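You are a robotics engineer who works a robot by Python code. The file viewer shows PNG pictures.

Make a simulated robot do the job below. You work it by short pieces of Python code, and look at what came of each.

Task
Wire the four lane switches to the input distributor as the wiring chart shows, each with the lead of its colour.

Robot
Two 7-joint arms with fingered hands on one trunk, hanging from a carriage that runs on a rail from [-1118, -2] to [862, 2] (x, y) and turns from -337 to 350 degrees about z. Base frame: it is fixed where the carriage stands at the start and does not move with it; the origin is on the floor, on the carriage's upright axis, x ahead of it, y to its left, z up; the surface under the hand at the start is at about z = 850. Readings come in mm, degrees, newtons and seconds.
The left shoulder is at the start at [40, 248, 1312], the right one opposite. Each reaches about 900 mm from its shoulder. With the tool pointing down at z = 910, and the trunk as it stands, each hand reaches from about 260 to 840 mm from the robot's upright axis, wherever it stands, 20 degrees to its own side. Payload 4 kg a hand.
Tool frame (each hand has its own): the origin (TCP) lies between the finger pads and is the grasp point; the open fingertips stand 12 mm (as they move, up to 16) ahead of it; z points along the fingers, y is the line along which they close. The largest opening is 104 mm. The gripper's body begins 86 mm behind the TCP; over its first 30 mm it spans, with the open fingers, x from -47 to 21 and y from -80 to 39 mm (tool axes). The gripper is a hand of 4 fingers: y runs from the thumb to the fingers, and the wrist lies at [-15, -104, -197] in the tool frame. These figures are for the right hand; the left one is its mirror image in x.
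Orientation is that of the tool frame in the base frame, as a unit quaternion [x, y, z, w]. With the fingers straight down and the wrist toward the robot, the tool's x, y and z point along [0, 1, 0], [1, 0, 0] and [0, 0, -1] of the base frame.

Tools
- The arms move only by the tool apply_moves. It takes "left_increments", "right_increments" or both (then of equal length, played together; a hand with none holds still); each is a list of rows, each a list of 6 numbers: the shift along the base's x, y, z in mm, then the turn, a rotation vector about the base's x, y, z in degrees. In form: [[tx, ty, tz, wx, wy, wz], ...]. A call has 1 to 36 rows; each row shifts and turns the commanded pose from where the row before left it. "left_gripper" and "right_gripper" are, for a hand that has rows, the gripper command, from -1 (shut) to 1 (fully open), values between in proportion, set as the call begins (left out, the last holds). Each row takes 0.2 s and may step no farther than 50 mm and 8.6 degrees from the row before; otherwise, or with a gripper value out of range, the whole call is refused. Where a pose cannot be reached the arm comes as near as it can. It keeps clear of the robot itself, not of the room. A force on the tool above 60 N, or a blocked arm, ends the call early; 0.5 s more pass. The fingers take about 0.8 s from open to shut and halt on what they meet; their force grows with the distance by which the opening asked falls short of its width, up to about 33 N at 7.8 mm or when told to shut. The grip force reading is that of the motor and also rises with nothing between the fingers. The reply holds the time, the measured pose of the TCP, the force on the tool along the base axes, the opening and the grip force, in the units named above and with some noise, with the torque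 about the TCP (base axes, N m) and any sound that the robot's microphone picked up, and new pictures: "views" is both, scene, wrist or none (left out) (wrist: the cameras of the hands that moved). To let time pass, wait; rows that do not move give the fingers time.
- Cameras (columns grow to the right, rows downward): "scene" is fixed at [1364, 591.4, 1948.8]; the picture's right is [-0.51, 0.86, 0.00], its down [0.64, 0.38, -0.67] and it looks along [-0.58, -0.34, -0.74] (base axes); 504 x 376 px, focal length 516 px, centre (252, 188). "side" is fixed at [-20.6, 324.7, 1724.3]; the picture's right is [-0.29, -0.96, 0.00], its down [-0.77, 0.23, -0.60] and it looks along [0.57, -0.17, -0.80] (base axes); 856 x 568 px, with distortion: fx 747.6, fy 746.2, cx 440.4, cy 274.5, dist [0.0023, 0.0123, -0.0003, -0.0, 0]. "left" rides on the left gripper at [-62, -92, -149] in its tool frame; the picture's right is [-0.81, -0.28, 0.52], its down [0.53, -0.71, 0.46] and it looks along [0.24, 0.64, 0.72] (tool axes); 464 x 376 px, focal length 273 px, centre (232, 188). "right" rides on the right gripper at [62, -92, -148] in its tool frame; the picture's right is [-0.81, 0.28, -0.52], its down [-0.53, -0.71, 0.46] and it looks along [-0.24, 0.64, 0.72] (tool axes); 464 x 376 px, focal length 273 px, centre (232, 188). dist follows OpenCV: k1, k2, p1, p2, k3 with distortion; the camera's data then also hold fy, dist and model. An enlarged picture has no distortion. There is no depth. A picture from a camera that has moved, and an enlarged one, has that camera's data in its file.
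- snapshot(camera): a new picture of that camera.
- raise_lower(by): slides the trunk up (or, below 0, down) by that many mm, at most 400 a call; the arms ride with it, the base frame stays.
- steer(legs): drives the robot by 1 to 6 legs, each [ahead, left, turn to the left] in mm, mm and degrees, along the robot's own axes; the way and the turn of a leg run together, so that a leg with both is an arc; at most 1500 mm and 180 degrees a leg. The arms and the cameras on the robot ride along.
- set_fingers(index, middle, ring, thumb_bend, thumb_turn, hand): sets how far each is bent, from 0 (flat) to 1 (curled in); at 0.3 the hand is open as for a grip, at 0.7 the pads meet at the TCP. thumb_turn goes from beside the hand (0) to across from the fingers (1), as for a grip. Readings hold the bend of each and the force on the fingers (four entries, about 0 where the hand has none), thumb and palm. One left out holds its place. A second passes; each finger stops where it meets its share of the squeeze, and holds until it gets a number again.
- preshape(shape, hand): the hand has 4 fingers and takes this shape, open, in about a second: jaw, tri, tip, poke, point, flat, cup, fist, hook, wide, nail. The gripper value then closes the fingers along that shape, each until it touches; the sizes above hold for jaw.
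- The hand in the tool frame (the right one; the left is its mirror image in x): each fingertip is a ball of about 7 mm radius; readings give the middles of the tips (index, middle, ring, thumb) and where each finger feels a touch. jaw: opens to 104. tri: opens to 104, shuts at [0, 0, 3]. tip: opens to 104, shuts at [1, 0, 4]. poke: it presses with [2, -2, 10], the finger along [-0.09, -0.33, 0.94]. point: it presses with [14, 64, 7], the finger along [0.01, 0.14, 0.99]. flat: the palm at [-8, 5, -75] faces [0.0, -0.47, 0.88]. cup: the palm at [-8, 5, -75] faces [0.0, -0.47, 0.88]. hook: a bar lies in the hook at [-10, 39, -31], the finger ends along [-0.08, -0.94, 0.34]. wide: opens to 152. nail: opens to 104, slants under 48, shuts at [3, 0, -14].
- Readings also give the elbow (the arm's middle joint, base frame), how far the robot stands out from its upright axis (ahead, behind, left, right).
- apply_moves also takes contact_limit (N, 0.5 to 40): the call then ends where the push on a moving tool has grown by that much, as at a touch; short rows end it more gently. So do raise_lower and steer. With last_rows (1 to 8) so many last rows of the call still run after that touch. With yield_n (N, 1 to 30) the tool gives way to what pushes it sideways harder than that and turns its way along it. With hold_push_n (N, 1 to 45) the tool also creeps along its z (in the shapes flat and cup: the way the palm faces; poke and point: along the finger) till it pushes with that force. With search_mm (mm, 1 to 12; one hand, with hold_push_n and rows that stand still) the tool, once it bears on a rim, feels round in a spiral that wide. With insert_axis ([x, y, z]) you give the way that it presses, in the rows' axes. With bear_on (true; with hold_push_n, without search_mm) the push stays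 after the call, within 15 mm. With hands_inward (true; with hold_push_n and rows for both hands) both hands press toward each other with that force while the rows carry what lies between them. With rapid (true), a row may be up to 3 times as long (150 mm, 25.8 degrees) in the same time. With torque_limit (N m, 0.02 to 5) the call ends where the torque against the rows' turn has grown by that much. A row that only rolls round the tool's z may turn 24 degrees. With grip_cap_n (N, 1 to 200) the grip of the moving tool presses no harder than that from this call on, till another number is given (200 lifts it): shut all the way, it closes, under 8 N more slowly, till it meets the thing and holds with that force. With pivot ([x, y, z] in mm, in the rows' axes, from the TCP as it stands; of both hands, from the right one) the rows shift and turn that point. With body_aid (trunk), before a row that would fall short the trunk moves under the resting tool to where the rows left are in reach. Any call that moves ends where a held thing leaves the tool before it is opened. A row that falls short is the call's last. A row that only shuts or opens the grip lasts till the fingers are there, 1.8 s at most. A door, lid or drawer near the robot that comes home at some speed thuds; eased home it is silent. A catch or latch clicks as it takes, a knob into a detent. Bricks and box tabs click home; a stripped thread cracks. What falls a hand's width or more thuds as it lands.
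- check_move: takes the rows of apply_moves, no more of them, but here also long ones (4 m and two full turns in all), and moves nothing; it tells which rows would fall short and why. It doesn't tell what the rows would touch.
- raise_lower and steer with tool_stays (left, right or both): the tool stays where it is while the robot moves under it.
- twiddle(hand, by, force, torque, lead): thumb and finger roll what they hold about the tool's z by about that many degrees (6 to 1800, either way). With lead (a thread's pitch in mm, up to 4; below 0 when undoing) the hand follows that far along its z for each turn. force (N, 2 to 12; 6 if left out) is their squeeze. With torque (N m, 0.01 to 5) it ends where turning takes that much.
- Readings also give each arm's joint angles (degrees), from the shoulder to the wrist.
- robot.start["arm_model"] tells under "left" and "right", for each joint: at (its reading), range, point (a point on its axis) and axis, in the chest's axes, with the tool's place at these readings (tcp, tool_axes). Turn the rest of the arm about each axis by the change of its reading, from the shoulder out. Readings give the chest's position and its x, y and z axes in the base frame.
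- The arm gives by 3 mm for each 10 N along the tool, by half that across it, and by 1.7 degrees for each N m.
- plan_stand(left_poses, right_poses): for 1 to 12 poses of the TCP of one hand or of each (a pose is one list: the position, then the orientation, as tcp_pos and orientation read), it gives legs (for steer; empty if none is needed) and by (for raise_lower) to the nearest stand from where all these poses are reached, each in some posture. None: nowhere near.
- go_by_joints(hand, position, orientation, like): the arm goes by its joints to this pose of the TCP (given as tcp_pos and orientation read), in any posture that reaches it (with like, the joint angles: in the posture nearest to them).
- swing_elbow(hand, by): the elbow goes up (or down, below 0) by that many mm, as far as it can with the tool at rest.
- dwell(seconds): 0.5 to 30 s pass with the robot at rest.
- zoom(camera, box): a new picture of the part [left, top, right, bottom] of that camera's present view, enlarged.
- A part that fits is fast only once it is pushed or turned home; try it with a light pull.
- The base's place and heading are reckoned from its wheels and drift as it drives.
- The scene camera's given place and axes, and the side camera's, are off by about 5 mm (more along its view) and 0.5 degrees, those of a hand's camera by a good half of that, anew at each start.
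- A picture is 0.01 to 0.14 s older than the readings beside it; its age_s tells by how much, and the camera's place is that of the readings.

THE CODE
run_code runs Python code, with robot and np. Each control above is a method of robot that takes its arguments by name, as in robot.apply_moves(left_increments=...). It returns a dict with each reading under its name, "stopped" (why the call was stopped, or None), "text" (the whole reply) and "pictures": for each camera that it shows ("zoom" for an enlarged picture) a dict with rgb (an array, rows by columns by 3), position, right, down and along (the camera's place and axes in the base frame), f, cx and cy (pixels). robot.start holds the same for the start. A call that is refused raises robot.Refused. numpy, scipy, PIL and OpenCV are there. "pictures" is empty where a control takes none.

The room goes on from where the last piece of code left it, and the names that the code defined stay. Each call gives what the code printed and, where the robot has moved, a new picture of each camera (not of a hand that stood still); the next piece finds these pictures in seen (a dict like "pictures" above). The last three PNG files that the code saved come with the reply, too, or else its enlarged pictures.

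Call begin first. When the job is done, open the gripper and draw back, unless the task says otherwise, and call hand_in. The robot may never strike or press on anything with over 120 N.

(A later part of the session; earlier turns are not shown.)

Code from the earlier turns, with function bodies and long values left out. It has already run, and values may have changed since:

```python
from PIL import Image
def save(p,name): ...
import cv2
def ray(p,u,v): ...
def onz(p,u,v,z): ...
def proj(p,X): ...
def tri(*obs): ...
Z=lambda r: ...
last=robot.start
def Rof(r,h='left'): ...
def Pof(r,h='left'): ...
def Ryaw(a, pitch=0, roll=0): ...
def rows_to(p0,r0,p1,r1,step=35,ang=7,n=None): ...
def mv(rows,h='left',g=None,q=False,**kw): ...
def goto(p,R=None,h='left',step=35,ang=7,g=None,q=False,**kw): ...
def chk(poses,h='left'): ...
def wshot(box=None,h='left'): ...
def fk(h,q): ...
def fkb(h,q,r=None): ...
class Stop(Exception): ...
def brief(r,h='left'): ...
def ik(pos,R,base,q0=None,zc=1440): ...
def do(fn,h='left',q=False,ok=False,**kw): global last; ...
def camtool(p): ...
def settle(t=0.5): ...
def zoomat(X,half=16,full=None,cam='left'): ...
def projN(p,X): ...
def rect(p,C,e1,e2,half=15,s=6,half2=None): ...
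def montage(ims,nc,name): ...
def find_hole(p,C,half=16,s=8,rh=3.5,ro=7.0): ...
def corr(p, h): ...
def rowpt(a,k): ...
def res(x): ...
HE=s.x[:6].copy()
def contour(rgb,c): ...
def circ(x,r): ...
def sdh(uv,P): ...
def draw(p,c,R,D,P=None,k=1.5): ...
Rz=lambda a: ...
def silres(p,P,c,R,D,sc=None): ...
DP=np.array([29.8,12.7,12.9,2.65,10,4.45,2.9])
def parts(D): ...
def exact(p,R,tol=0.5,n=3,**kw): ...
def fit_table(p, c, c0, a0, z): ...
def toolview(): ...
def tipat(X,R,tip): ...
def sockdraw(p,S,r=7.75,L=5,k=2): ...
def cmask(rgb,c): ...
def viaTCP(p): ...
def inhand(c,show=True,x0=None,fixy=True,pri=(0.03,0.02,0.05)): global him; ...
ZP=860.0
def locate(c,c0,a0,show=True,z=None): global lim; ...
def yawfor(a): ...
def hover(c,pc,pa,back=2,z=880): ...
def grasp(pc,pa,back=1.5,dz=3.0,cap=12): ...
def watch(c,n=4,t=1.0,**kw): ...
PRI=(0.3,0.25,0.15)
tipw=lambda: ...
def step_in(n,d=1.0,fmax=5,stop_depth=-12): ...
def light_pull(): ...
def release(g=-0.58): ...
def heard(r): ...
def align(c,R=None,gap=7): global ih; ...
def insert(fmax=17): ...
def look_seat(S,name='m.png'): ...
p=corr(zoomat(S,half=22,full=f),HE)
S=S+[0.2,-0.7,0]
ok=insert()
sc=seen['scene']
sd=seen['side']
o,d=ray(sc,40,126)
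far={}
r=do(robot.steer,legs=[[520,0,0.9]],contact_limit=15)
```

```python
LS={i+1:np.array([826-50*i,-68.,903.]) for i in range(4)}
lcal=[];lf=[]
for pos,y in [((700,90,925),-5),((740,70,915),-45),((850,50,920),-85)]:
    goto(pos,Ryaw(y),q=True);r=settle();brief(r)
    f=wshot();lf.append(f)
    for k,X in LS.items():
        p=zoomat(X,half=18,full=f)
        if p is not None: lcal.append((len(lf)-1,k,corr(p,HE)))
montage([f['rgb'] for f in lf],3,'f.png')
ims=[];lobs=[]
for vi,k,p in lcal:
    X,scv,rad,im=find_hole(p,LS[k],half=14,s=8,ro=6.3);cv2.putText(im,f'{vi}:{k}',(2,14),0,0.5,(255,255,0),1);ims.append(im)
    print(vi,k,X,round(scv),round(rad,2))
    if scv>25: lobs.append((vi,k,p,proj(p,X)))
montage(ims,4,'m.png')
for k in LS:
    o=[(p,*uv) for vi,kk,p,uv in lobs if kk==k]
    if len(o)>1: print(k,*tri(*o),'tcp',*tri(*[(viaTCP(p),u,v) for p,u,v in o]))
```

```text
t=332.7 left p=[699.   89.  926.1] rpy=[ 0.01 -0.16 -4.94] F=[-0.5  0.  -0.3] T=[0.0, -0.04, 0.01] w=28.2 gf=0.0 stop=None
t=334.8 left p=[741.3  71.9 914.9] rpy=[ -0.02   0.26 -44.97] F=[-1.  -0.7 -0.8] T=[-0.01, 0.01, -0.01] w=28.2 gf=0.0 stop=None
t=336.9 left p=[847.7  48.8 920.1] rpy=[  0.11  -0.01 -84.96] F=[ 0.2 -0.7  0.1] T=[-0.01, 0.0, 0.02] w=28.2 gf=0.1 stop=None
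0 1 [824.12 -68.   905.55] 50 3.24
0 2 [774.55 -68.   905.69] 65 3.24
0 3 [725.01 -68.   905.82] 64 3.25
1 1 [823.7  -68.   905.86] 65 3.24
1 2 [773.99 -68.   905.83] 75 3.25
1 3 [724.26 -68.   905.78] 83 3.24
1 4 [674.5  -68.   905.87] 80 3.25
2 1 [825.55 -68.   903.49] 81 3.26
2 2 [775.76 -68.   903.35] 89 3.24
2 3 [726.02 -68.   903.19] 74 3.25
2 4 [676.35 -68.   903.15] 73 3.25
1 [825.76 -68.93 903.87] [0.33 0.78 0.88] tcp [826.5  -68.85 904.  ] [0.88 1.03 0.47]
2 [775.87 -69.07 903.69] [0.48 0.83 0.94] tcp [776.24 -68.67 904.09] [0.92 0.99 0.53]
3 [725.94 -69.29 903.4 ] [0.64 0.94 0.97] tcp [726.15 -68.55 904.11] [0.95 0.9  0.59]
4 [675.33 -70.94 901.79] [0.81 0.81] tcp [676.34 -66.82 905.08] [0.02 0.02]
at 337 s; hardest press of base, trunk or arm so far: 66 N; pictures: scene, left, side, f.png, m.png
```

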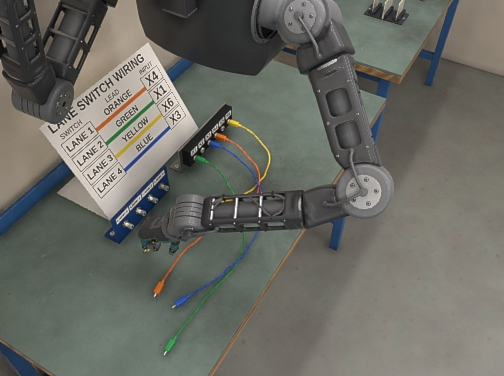

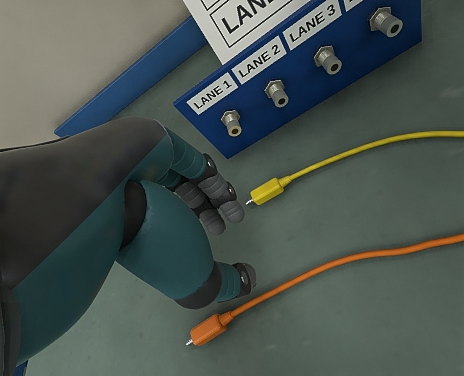

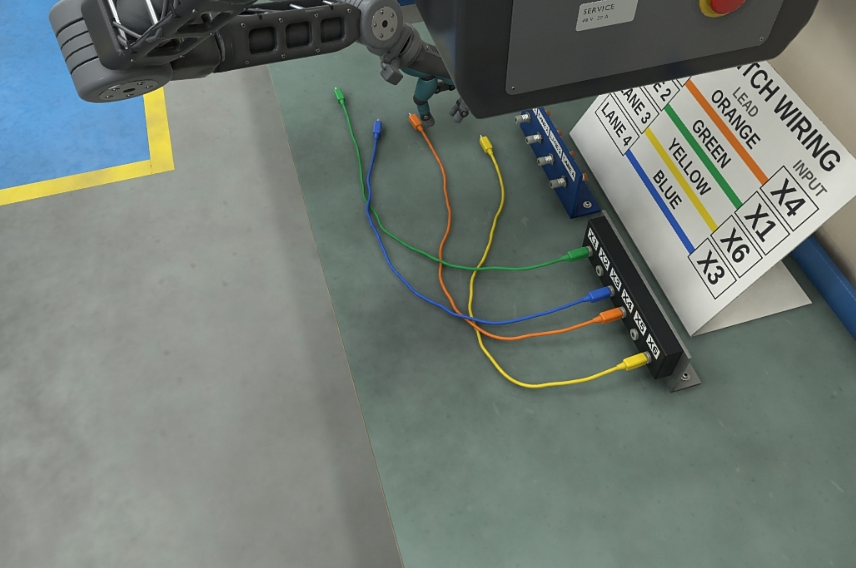

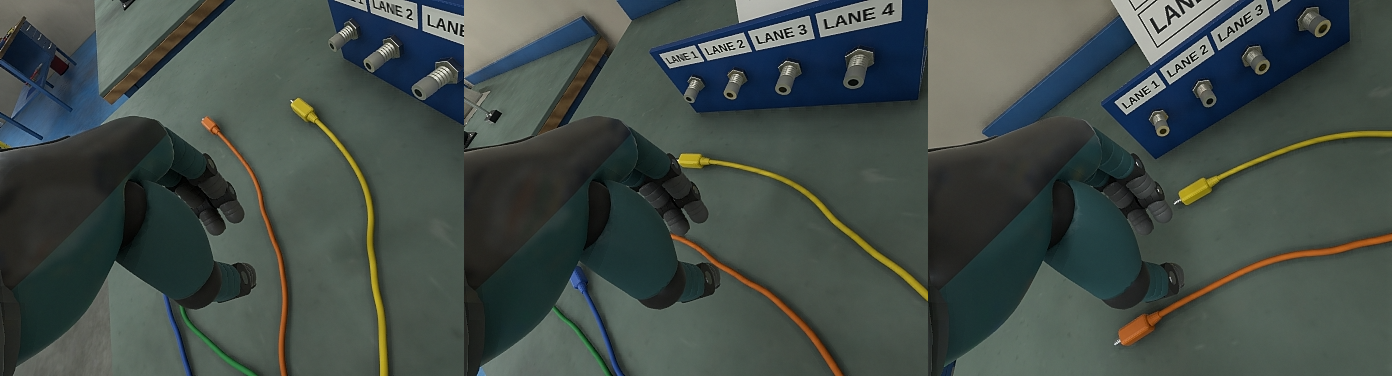

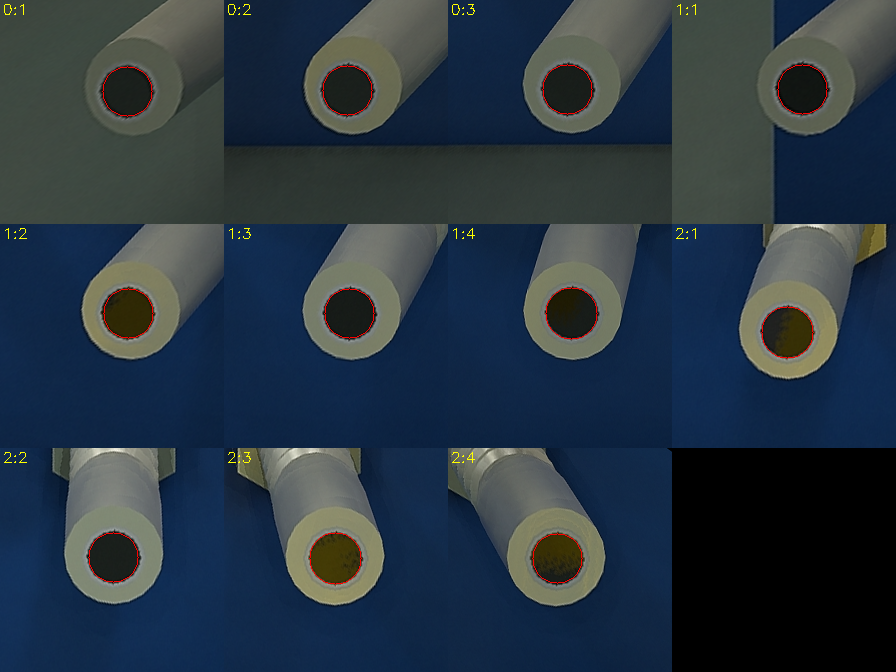

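```python
LS={i+1:np.array([826.1-50*i,-68.9,903.9]) for i in range(4)}
fp=corr(wshot(),HE)
def initpx(a,b):
    c0=onz(fp,*a,ZP);t0=onz(fp,*b,ZP);return c0,np.degrees(np.arctan2(*(t0-c0)[1::-1]))
pc,pa=locate('y',*initpx((266,191),(247,203)))
po,pao=locate('o',*initpx((207,330),(187,343)),show=False)
print('orange cord',[onz(fp,*u,855.5) for u in[(250,301),(300,276),(350,259),(400,251),(450,243)]])
print('yellow cord',[onz(fp,*u,855.5) for u in[(300,174),(350,151),(400,137),(450,133)]])
chk([([pc[0],-42,900],Ryaw(0)),([pc[0],-42,866],Ryaw(0)),([pc[0],10,866],Ryaw(0)),([pc[0],20,900],Ryaw(0)),([pc[0],20,900],Ryaw(85)),([pc[0],20,863],Ryaw(85))])
```

```text
plug y [828.01 -20.53 860.  ] 2.1 n 202 rms 0.064
plug o [915.5   75.73 860.  ] 10.1 n 197 rms 0.076
orange cord [array([874.64,  65.5 , 855.5 ]), array([828.01,  62.38, 855.5 ]), array([788.8 ,  64.86, 855.5 ]), array([757.4 ,  72.47, 855.5 ]), array([730.21,  79.06, 855.5 ])]
yellow cord [array([793.77, -23.64, 855.5 ]), array([747.  , -19.81, 855.5 ]), array([710.44,  -8.66, 855.5 ]), array([684.02,   8.57, 855.5 ])]
every row is in reach
left fingertips at the last pose, as now bent (base frame): [[840.0, 40.0, 858.0], [822.0, 43.0, 858.0], [804.0, 15.0, 918.0], [827.0, -2.0, 859.0]]
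at 337 s; hardest press of base, trunk or arm so far: 66 N; pictures: scene, side, l.png
```

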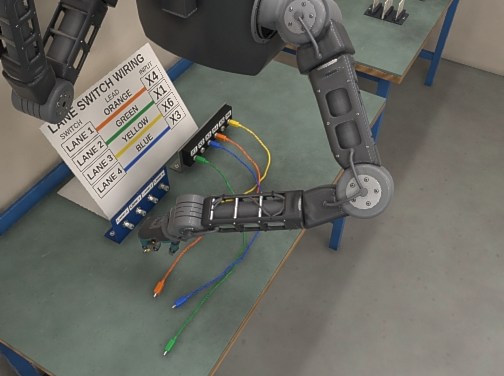

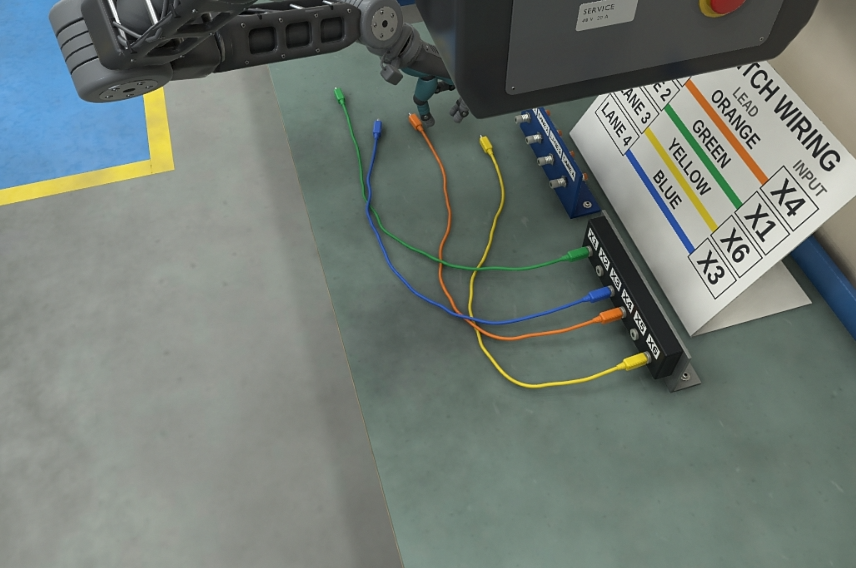

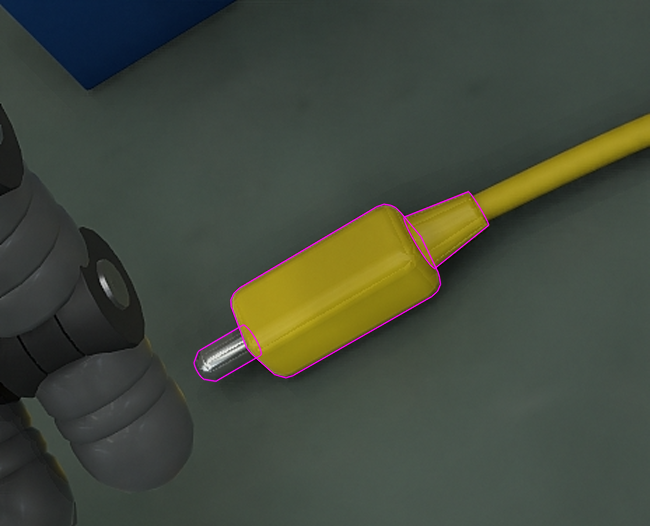

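```python
goto([828,10,940],Ryaw(0),q=True)
do(robot.preshape,shape='tip',hand='left',q=True)
r=mv([[0]*6]*4,g=-0.88);print(r['left_fingertips'])
exact(np.array([826,-39,925.]),Ryaw(0),tol=1,n=2,step=15)
r=goto([826,-39,880],Ryaw(0),step=5,contact_limit=4);assert not r['stopped']
settle();brief(last)
```

```text
t=343.1 left p=[829.4  10.7 938.4] rpy=[-0.32 -0.   -0.16] F=[-0.1 -0.1 -0.3] T=[0.03, 0.04, -0.01] w=7.9 gf=0.1 stop=None
[[-1.2, 9.7, 4.9], [8.4, -3.7, -46.7], [25.6, -7.6, -54.3], [0.5, -11.0, 3.4]]
t=345.8 left p=[826.8 -37.  925. ] rpy=[ 0.16 -0.16 -0.  ] F=[ 1.   0.3 -0.2] T=[0.0, 0.0, -0.01] w=6.7 gf=0.0 stop=None
t=348.3 left p=[825.3 -37.3 879.4] rpy=[-0.08  0.24 -0.  ] F=[-0.2 -1.  -0.6] T=[-0.03, 0.0, -0.01] w=6.7 gf=0.1 stop=None
t=348.8 left p=[826.1 -39.6 880. ] rpy=[-0.08  0.24 -0.  ] F=[-0.5  0.8  0.4] T=[0.0, -0.02, 0.03] w=6.7 gf=0.1 stop=None
at 349 s; hardest press of base, trunk or arm so far: 66 N; pictures: scene, left, side
```

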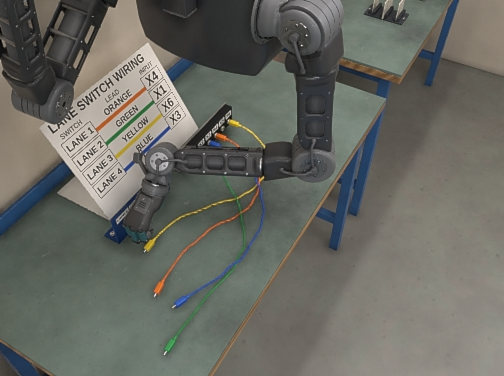

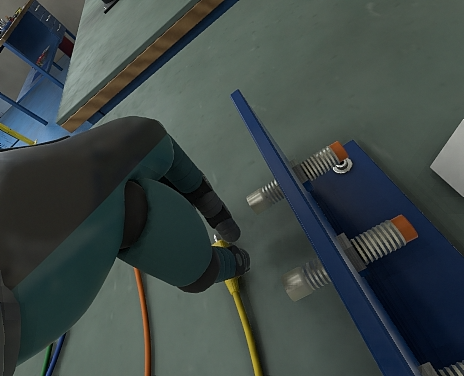

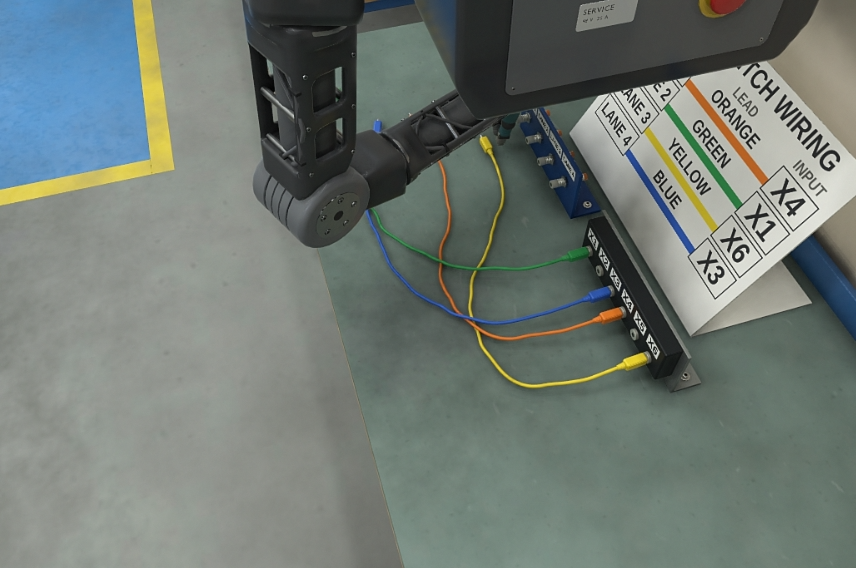

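```python
r=goto([826,-39,866],Ryaw(0),step=2.5,contact_limit=4);assert not r['stopped']
r=mv([[0,3,0,0,0,0]]*13,contact_limit=5)
r=mv([[0,-2,0,0,0,0]]*2+[[0,0,10,0,0,0]]*5,q=True)
goto([800,30,935],Ryaw(0),q=True)
do(robot.preshape,shape='tri',hand='left',q=True)
mv([[0]*6]*3,g=-0.47,q=True)
fp=corr(wshot(),HE)
```

```text
t=350.5 left p=[825.7 -38.5 866.3] rpy=[ 0.16 -0.16 -0.  ] F=[ 0.8 -0.6  0.7] T=[0.04, 0.01, -0.01] w=6.7 gf=0.0 stop=None
t=353.8 left p=[824.9  -0.6 866.5] rpy=[ 0.32 -0.16 -0.  ] F=[-0.5 -0.1 -0.5] T=[0.0, -0.01, -0.03] w=6.7 gf=0.0 stop=None
at 360 s; hardest press of base, trunk or arm so far: 66 N; pictures: scene, left, side
```

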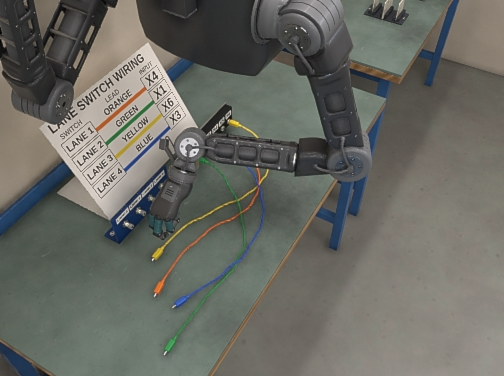

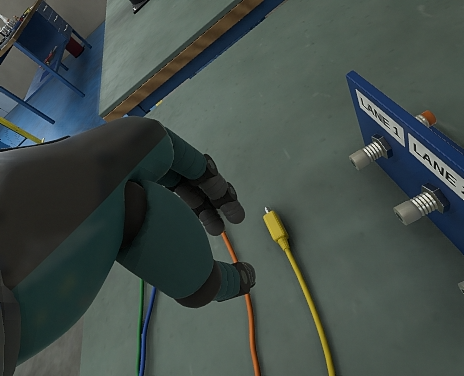

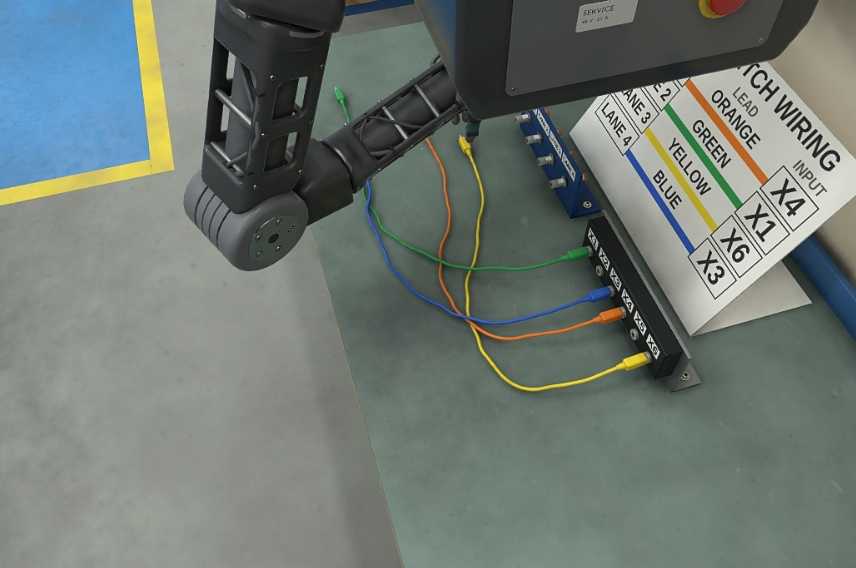

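```python
pc,pa=locate('y',*initpx((274,225),(266,208)))
y=yawfor(pa);print(y)
chk([([pc[0]-5,pc[1]+10,905],Ryaw(y/2)),([pc[0]-2,pc[1],890],Ryaw(y)),([pc[0]-2,pc[1],863],Ryaw(y))])
for pos,yy in [([pc[0]-10,pc[1]+15,905],y/3),([pc[0]-5,pc[1]+10,895],2*y/3),([pc[0]-2,pc[1]+5,890],y)]:
    r=goto(pos,Ryaw(yy),ang=5);print(r['left_joint angles'],r['left_elbow'],r['right_elbow'],r['chest position'])
```

```text
plug y [837.42  14.88 860.  ] 0.6 n 188 rms 0.066
90.57073677355208
every row is in reach
left fingertips at the last pose, as now bent (base frame): [[844.0, 36.0, 858.0], [826.0, 36.0, 858.0], [810.0, 8.0, 918.0], [835.0, -7.0, 860.0]]
t=361.3 left p=[826.6  29.2 904.5] rpy=[-0.17  0.3  30.41] F=[-0.6 -0.2 -0.6] T=[-0.01, -0.02, 0.03] w=28.2 gf=0.0 stop=None
[-9.2, 10.1, -54.5, 106.4, -38.2, -89.8, 84.9] [530.5, 280.0, 1113.7] [827.1, -230.7, 1251.7] [522.6, 1.7, 1437.9]
t=363.0 left p=[832.4  25.5 894.7] rpy=[ 0.25 -0.05 60.2 ] F=[-1.3  0.1 -0.8] T=[-0.03, 0.0, 0.02] w=28.2 gf=0.0 stop=None
[-6.8, -1.9, -50.1, 94.2, -41.9, -103.3, 105.5] [544.8, 213.0, 1117.7] [827.1, -230.7, 1251.7] [522.5, 1.7, 1437.5]
t=364.8 left p=[835.9  19.4 889.3] rpy=[ 0.23  0.12 88.74] F=[-0.2 -0.8  0.1] T=[-0.02, -0.03, -0.03] w=28.2 gf=0.1 stop=None
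[-0.8, -9.1, -46.1, 83.6, -34.5, -115.2, 129.2] [581.7, 176.7, 1119.1] [827.1, -230.7, 1251.7] [522.5, 1.9, 1437.6]
at 365 s; hardest press of base, trunk or arm so far: 66 N; pictures: scene, left, side, l.png
```

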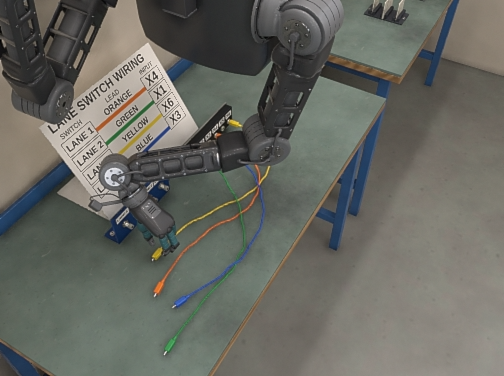

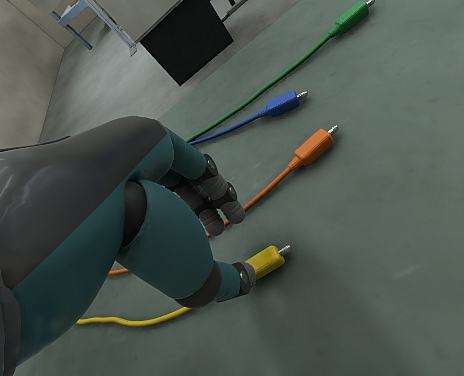

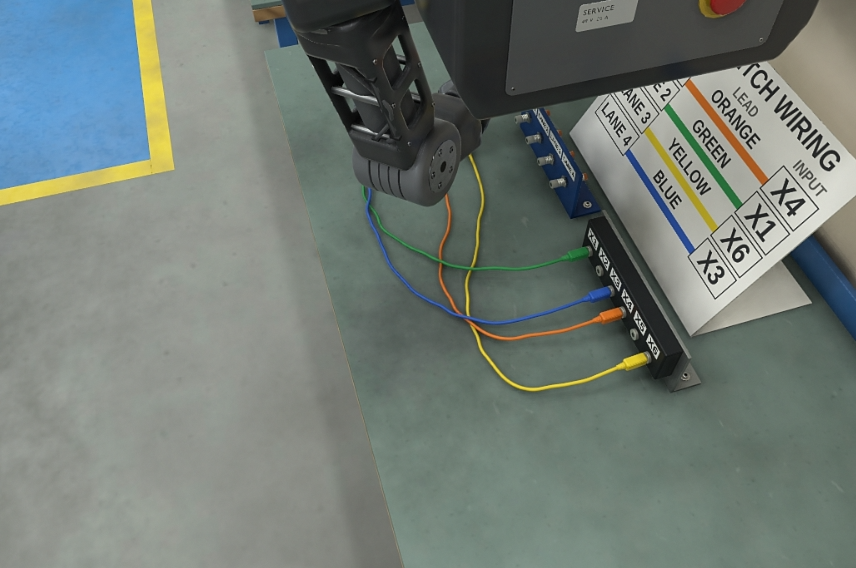

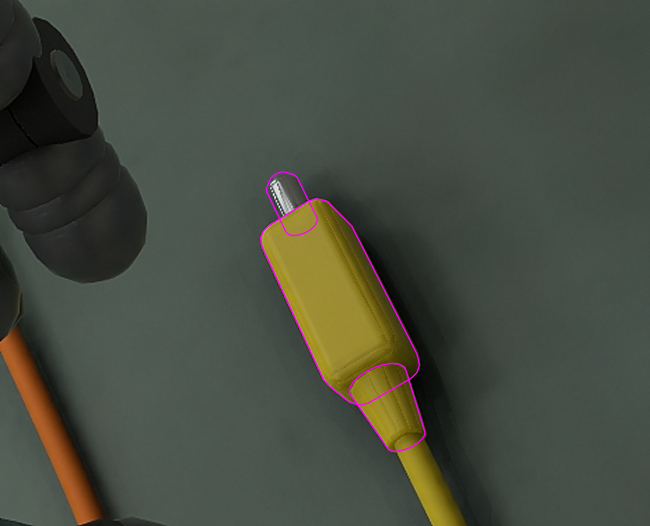

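```python
pc,pa=hover('y',pc,pa,z=878)
gp=grasp(pc,pa,back=1.8)
mv([[0,0,5,0,0,0]]*3,q=True)
settle();ih=inhand('y',pri=PRI);print(last['left_joint angles'])
```

```text
t=366.3 left p=[836.   19.4 889.4] rpy=[ 0.23  0.12 88.74] F=[-0.4  0.5 -0.4] T=[-0.01, -0.01, 0.03] w=28.2 gf=0.1 stop=None
plug y [838.77  13.23 860.  ] 0.6 n 118 rms 0.071
t=369.3 left p=[837.   13.1 862.9] rpy=[-0.23  0.12 91.03] F=[0.1 0.1 0.3] T=[0.0, 0.0, 0.01] w=28.2 gf=0.0 stop=None
t=371.4 left p=[837.   13.1 862.9] rpy=[-0.23  0.12 91.03] F=[-0.5  0.   1. ] T=[0.01, -0.01, 0.02] w=9.7 gf=12.3 stop=None
[5.6, 4.9, 0.1, 0.0, 10.6, 0.1] [[-8.8, 9.8, 4.2], [7.5, 10.7, 3.0], [24.6, -6.3, -65.4], [-1.1, -11.8, 2.5]]
inhand c [-2.96 -0.79  1.95] rot [0.42 1.09 2.5 ] tip [-27.43  -1.86   2.41] n 132 rms 0.068 ym -0.78
[2.5, -8.5, -48.6, 79.3, -28.9, -115.1, 135.5]
at 373 s; hardest press of base, trunk or arm so far: 66 N; pictures: scene, left, side, l.png, h.png
```

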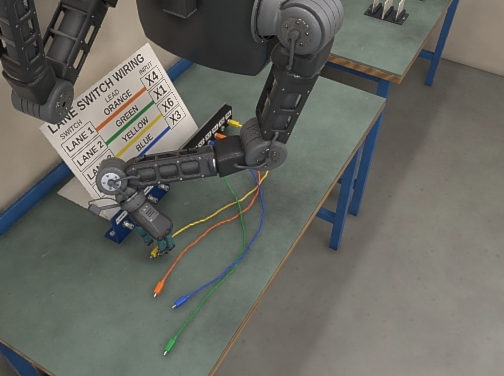

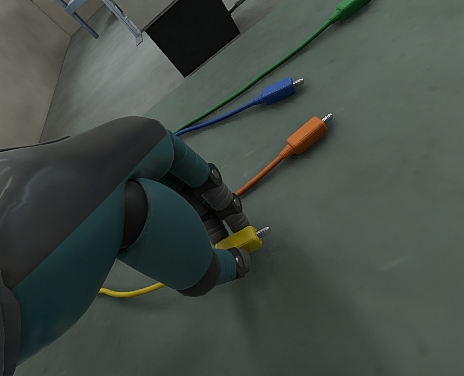

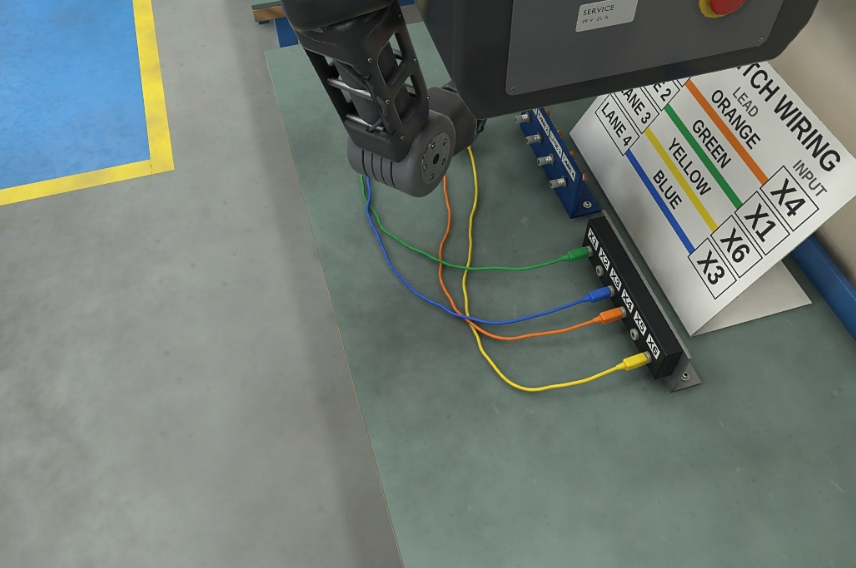

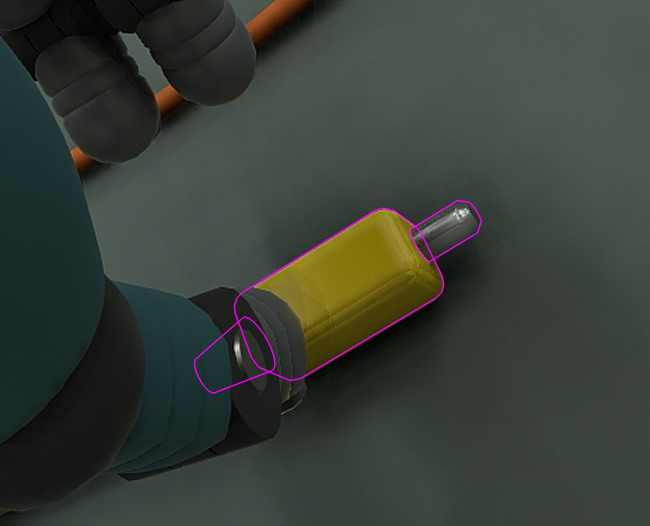

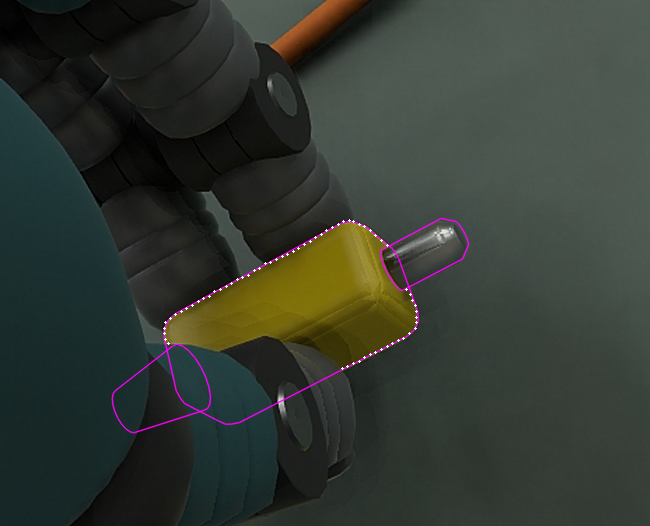

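```python
def mv(rows,h='left',g=None,q=False,**kw):
    a={h+'_increments':[[float(x) for x in r] for r in rows]}
    if g is not None: a[h+'_gripper']=float(g)
    r=do(robot.apply_moves,h,q,**a,**kw)
    if q:
        ex=[l for l in r['text'].split('\n') if any(w in l for w in('short','reach','limit','leant','thud','left the','slip'))]
        if ex: print('   !!',ex)
    return r
S=LS[3].copy()
goto([825,18,890],Ryaw(55),step=15,ang=5,q=True);brief(last)
goto([790,18,907],Ryaw(10),step=15,ang=5,q=True);brief(last)
goto(tipat(S+[0,25,0],Ryaw(0),ih[2]),Ryaw(0),step=15,ang=5,q=True)
settle();brief(last)
def bothview(c):
    global ih
    ih=inhand(c,False,pri=PRI)
    p=corr(zoomat((S+tipw())/2+[0,5,0],half=32,full=wshot()),HE);q=viaTCP(p)
    q2=dict(q);q2['rgb']=sockdraw(q,S,r=6,L=12,k=1)
    Image.fromarray(draw(q2,Pof(last)+Rof(last).apply(ih[0]),Rof(last)*ih[1],DP,k=2)).save('m.png')
    print('tip-S',tipw()-S)
    return p
p=bothview('y')
```

```text
t=375.1 left p=[824.7  17.5 889.6] rpy=[-0.18 -0.18 54.83] F=[-0.1 -0.6  0.3] T=[0.01, 0.02, 0.02] w=9.7 gf=12.1 stop=None
t=377.8 left p=[791.3  19.5 907.7] rpy=[ 0.16 -0.01  9.98] F=[ 0.1 -0.8 -0.1] T=[0.0, 0.04, -0.03] w=9.7 gf=11.7 stop=None
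t=379.9 left p=[725.6 -14.2 905.7] rpy=[0.   0.32 0.08] F=[-0.1 -0.2  0.2] T=[0.01, -0.01, -0.01] w=9.2 gf=12.0 stop=None
inhand c [-2.54 -0.28  2.71] rot [0.29 0.71 2.17] tip [-27.02  -1.21   3.01] n 124 rms 0.059 ym -0.27
tip-S [-1.69 27.68 -1.21]
at 380 s; hardest press of base, trunk or arm so far: 66 N; pictures: scene, left, side, m.png
```

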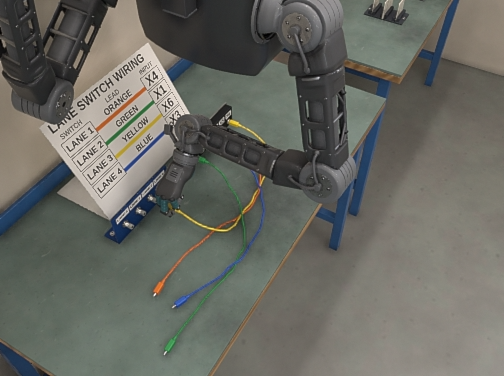

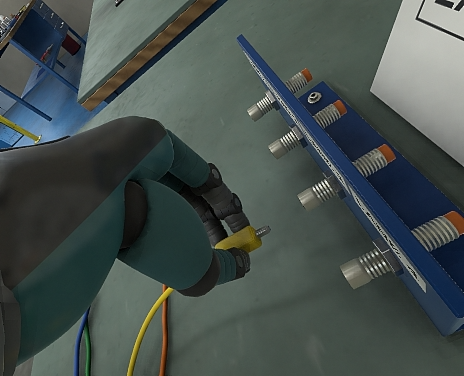

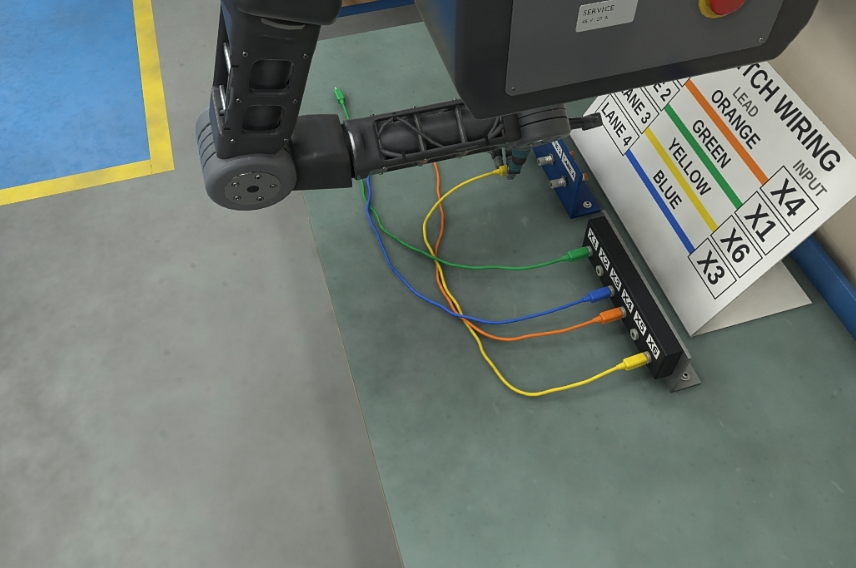

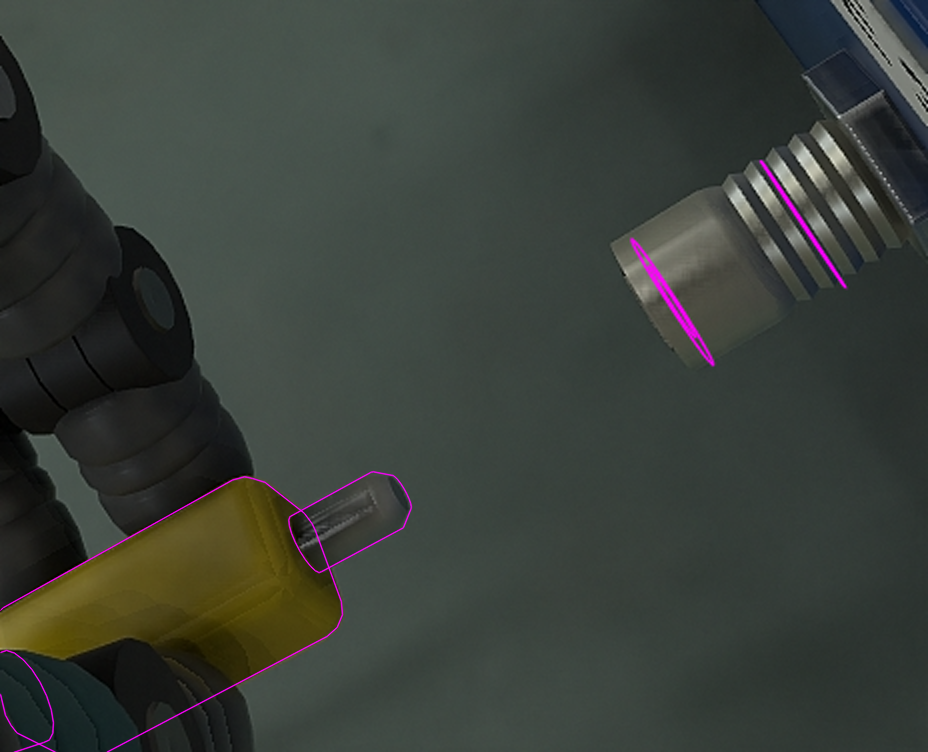

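```python
print(onz(viaTCP(p),652/2,306/2,903.9),onz(p,652/2,306/2,903.9),S)
S=S+[0.3,1.0,0]
align('y',Ryaw(1.5),gap=6)
p=bothview('y')
ok=insert()
```

```text
[726.72 -67.31 903.9 ] [724.99 -68.51 903.9 ] [726.1 -68.9 903.9]
inhand c [-2.51 -0.28  2.73] rot [0.18 0.61 2.2 ] tip [-26.99  -1.22   2.99] n 122 rms 0.061 ym -0.27
t=383.6 left p=[726.9 -35.  906.4] rpy=[ 0.08 -0.24  1.3 ] F=[ 0.6  0.5 -0.1] T=[0.0, 0.01, 0.01] w=10.0 gf=12.3 stop=None
tip-S [-0.09  5.89 -0.53]
inhand c [-2.97 -1.1   1.35] rot [-0.31  0.58  2.67] tip [-27.44  -2.24   1.59] n 119 rms 0.06 ym -1.12
tip-S [-1.11  5.41  0.86]
 tip-S [-1.71  3.11  2.16] F [-0.5 -0.3  0. ] ff [5.6, 4.9] 10.5 []
 tip-S [-2.01  0.91  1.66] F [ 0.   0.  -0.7] ff [5.6, 4.9] 10.4 []
 tip-S [-2.01  1.21  1.26] F [-0.3  0.6 -0.5] ff [5.6, 4.9] 10.4 []
 tip-S [-1.21 -1.59  2.16] F [ 0.5  0.1 -0.2] ff [6.4, 4.1] 10.4 []
 tip-S [-0.92 -1.58  1.92] F [ 1.1  1.1 -0.3] ff [7.1, 4.0] 9.9 []
 tip-S [-1.52 -3.08  1.99] F [ 1.5  1.9 -1.5] ff [7.0, 4.4] 10.0 []
 tip-S [-0.54 -3.69  1.79] F [ 1.6  3.9 -1.1] ff [7.1, 4.5] 10.0 []
 tip-S [-1.33 -5.28  1.84] F [ 1.7  5.1 -1.4] ff [6.9, 4.7] 10.0 []
 tip-S [-1.13 -6.28  1.04] F [ 1.8  4.7 -1.9] ff [6.9, 4.7] 9.9 []
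 tip-S [-1.13 -6.68  1.86] F [ 1.6  8.1 -0.3] ff [7.0, 5.1] 10.1 []
 tip-S [-1.26 -8.28  0.57] F [2.4 8.8 0.9] ff [7.2, 4.9] 9.9 []
 tip-S [-0.66 -8.38  1.08] F [1.5 9.1 0.5] ff [7.0, 4.7] 10.3 []
 tip-S [ 0.24 -9.58  1.68] F [ 1.4 10.3  0.9] ff [7.3, 4.9] 10.7 []
 tip-S [ 0.27 -9.47  1.51] F [ 1.8 11.9  1.6] ff [7.4, 4.7] 10.7 []
 tip-S [ -0.03 -12.07   0.48] F [ 1.5 10.4  0.3] ff [7.7, 4.6] 10.6 ['heard: snap']
 home [ -1.48 -12.98   2.13] [1.0, 11.3, 0.6] []
at 396 s; hardest press of base, trunk or arm so far: 66 N; pictures: scene, left, side, h.png, m.png
```

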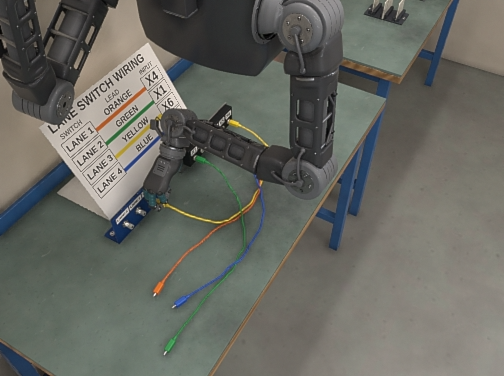

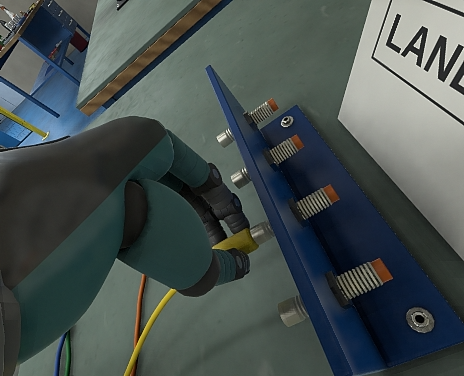

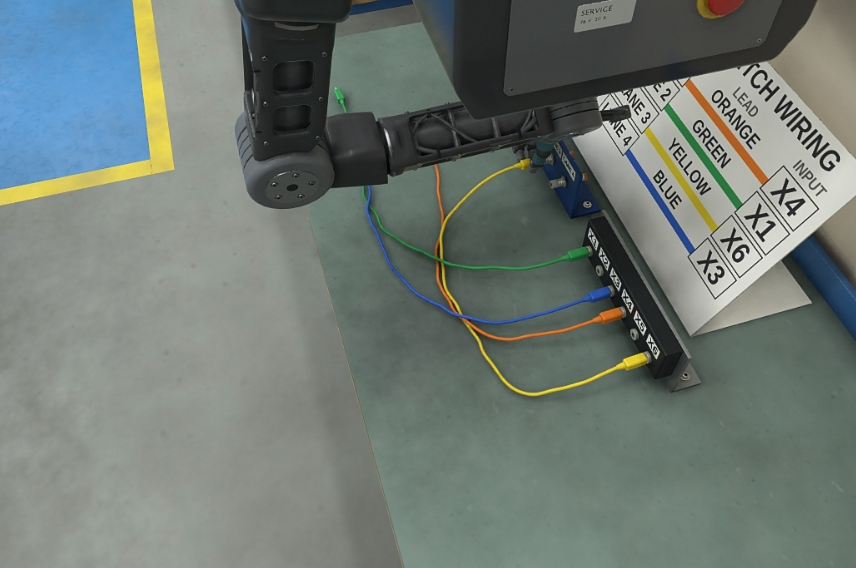

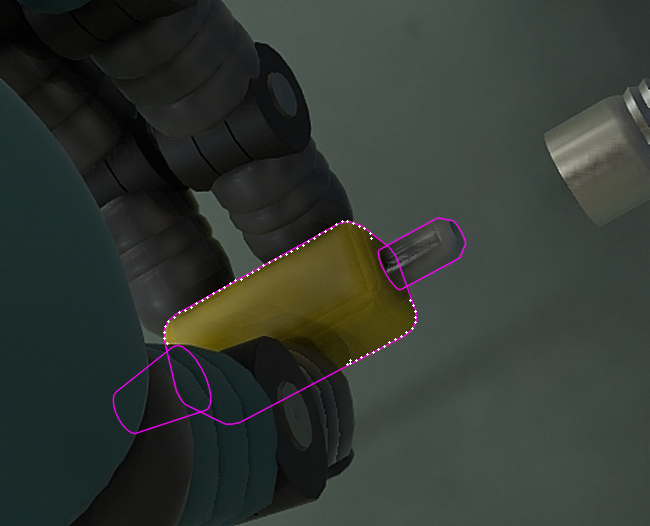

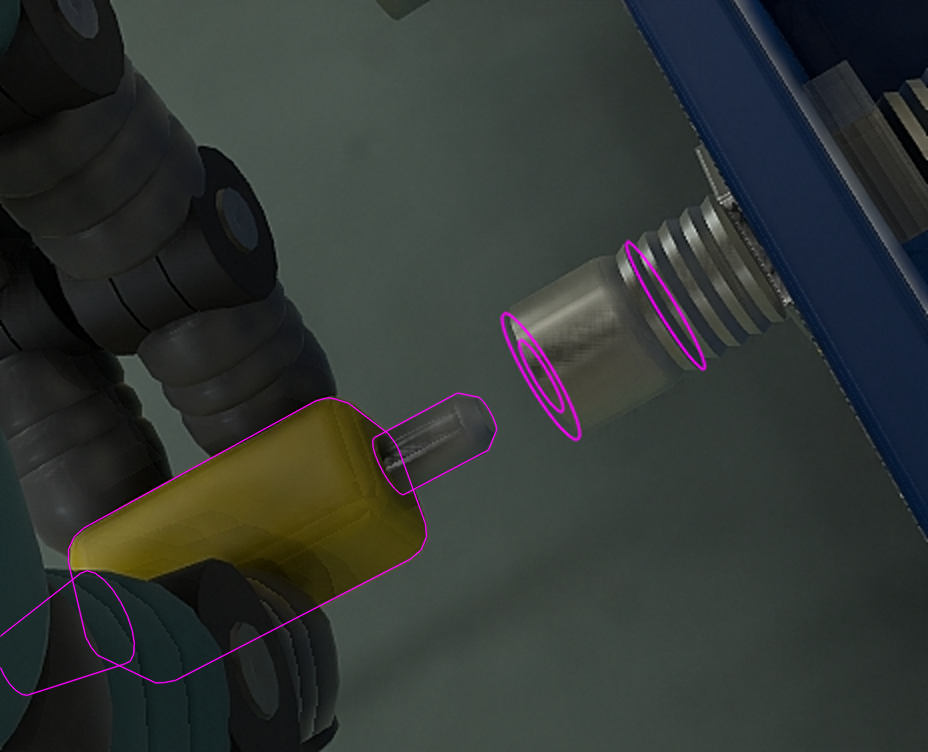

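```python
light_pull();release();look_seat(S)
goto([880,90,930],Ryaw(0),g=-0.47,q=True);settle()
pc,pa=locate('o',po,pao)
y=yawfor(pa);print(y)
chk([([pc[0]-5,pc[1],900],Ryaw(y/2)),([pc[0]-2,pc[1],880],Ryaw(y)),([pc[0]-2,pc[1],863],Ryaw(y))])
```

```text
pull: tip-S [ -1.74 -11.29   0.52] F [ 1.66  4.35 -1.66] []
  pull: tip-S [ -1.74 -11.09   0.76] F [ 1.63  3.5  -1.87] []
  pull: tip-S [ -1.86 -11.     0.88] F [ 1.75  1.79 -2.57] []
  pull: tip-S [ -2.08 -10.19   1.38] F [ 2.03 -0.86 -3.58] []
  pull: tip-S [ -2.18 -10.09   1.08] F [ 1.34 -1.42 -1.76] []
  pull: tip-S [-2.18 -9.7   1.32] F [ 1.72 -4.34 -3.2 ] []
t=405.0 left p=[726.5 -50.7 907.8] rpy=[-0.   -0.16  1.46] F=[1.  0.  0.4] T=[0.04, -0.01, 0.01] w=20.4 gf=0.1 stop=None
[0.0, 0.1, 0.0, 0.0, 0.1, 0.0] [[-8.9, 18.7, 4.6], [9.1, 18.9, 4.0], [25.5, -6.6, -56.1], [0.8, -18.9, 3.0]]
t=406.5 left p=[725.7 -47.7 927.1] rpy=[-0.   -0.16  1.46] F=[-0.6 -1.1 -1.1] T=[0.01, -0.03, 0.06] w=20.4 gf=0.0 stop=None
t=407.6 left p=[725.9 -23.8 957.7] rpy=[-0.16  0.    1.46] F=[0.2 0.5 0.2] T=[0.02, 0.05, -0.01] w=20.4 gf=0.1 stop=None
plug o [917.38  75.84 860.  ] 5.8 n 177 rms 0.058
95.77745759887313
every row is in reach
left fingertips at the last pose, as now bent (base frame): [[923.0, 99.0, 861.0], [905.0, 97.0, 861.0], [892.0, 68.0, 921.0], [919.0, 55.0, 862.0]]
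at 412 s; hardest press of base, trunk or arm so far: 66 N; pictures: scene, left, side, m.png, l.png
```

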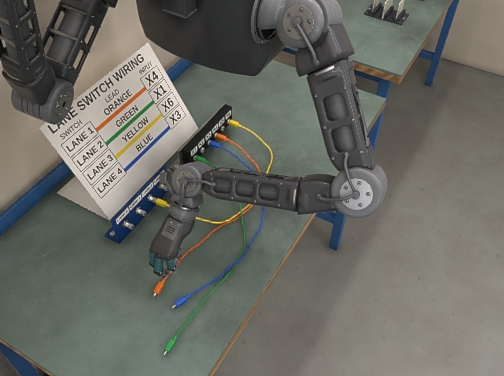

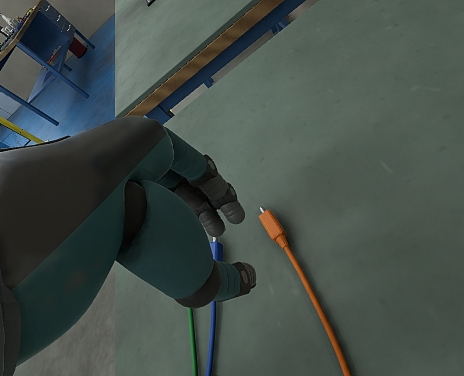

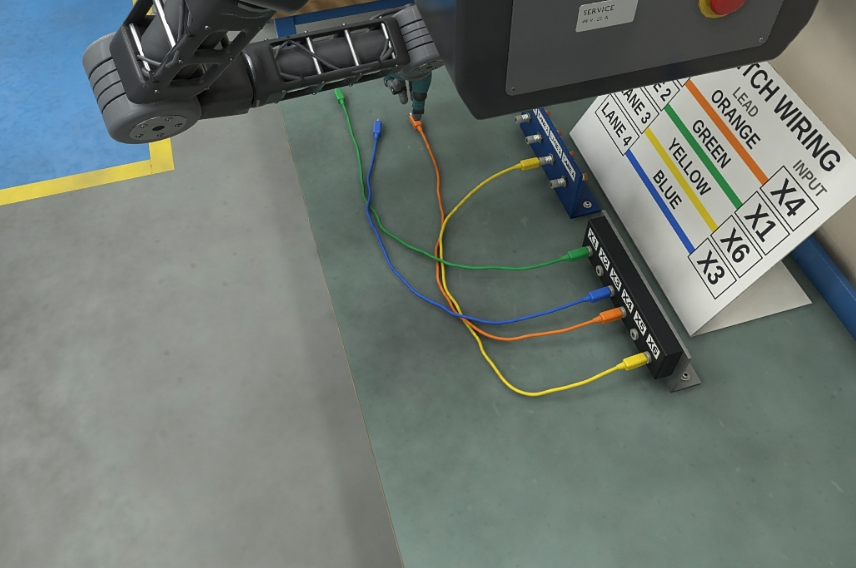

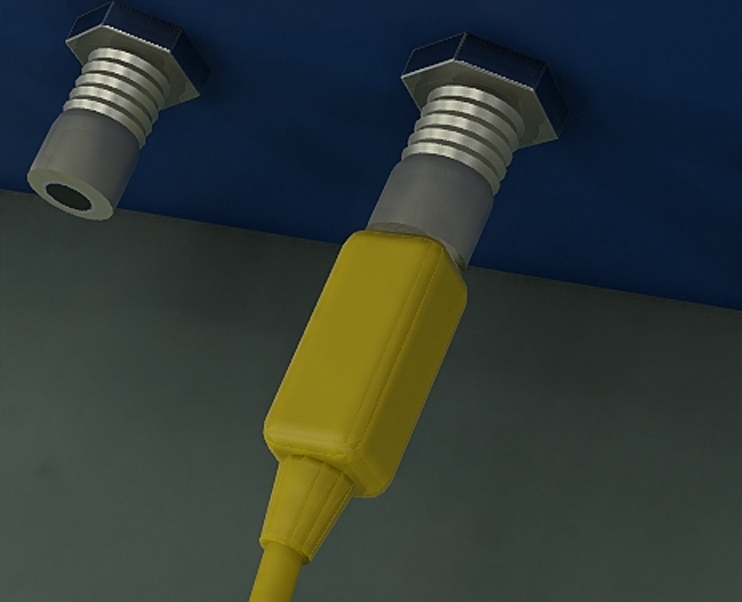

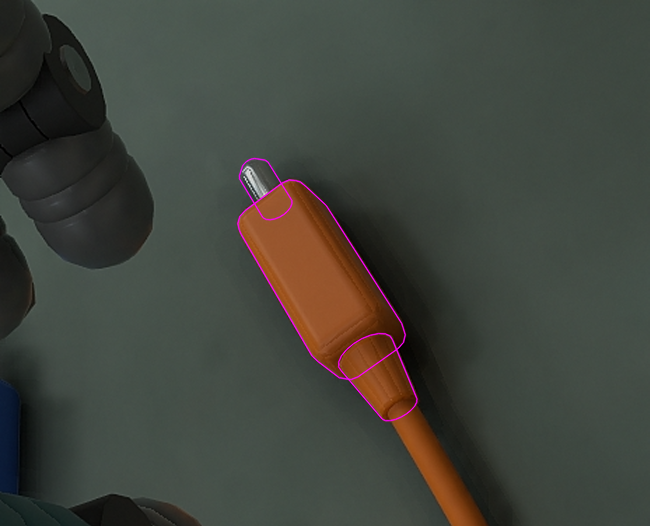

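```python
def turn_over(pc,pa):
    y=yawfor(pa)
    for pos,yy in [([pc[0]-10,pc[1],905],y/3),([pc[0]-5,pc[1],890],2*y/3),([pc[0]-2,pc[1],881],y)]:
        r=goto(pos,Ryaw(yy),ang=5,q=True)
    brief(r);print(r['left_joint angles'],r['left_elbow'],r['right_elbow'])
turn_over(pc,pa)
pc,pa=hover('o',pc,pa,z=878)
assert abs(Pof(last)[2]-878)<4
gp=grasp(pc,pa,back=1.8)
mv([[0,0,5,0,0,0]]*3,q=True)
settle();ih=inhand('o',pri=PRI);print(last['left_joint angles'])
```

```text
t=417.2 left p=[915.6  75.9 882.5] rpy=[-0.01 -0.23 95.73] F=[ 0.7  0.5 -1.2] T=[0.03, 0.0, 0.0] w=26.0 gf=0.1 stop=None
[13.8, -2.2, -45.9, 75.5, -16.5, -115.0, 136.0] [663.5, 214.7, 1129.4] [827.9, -233.0, 1250.4]
t=419.4 left p=[914.2  76.9 877.6] rpy=[-0.13 -0.34 95.73] F=[ 0.4  1.  -0.3] T=[0.02, 0.01, -0.01] w=26.0 gf=0.0 stop=None
plug o [915.54  78.2  860.  ] 5.9 n 128 rms 0.073
t=422.6 left p=[914.5  78.6 862.8] rpy=[-0.25 -0.33 96.31] F=[0.7 0.7 0.4] T=[0.0, 0.01, 0.0] w=26.0 gf=0.1 stop=None
t=424.3 left p=[914.5  78.6 862.8] rpy=[-0.25 -0.33 96.31] F=[ 1.1  0.1 -0.3] T=[-0.03, 0.0, -0.01] w=8.0 gf=12.0 stop=None
[5.7, 5.2, 0.0, 0.1, 10.9, 0.0] [[-8.5, 9.8, 4.3], [8.6, 10.7, 3.5], [24.2, -5.5, -63.1], [-0.5, -13.3, 2.5]]
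inhand c [-3.86 -1.06  2.3 ] rot [0.6 1.  2.7] tip [-28.33  -2.21   2.72] n 133 rms 0.068 ym -1.03
[14.7, -0.7, -48.1, 75.4, -13.4, -115.1, 138.4]
at 426 s; hardest press of base, trunk or arm so far: 66 N; pictures: scene, left, side, l.png, h.png
```

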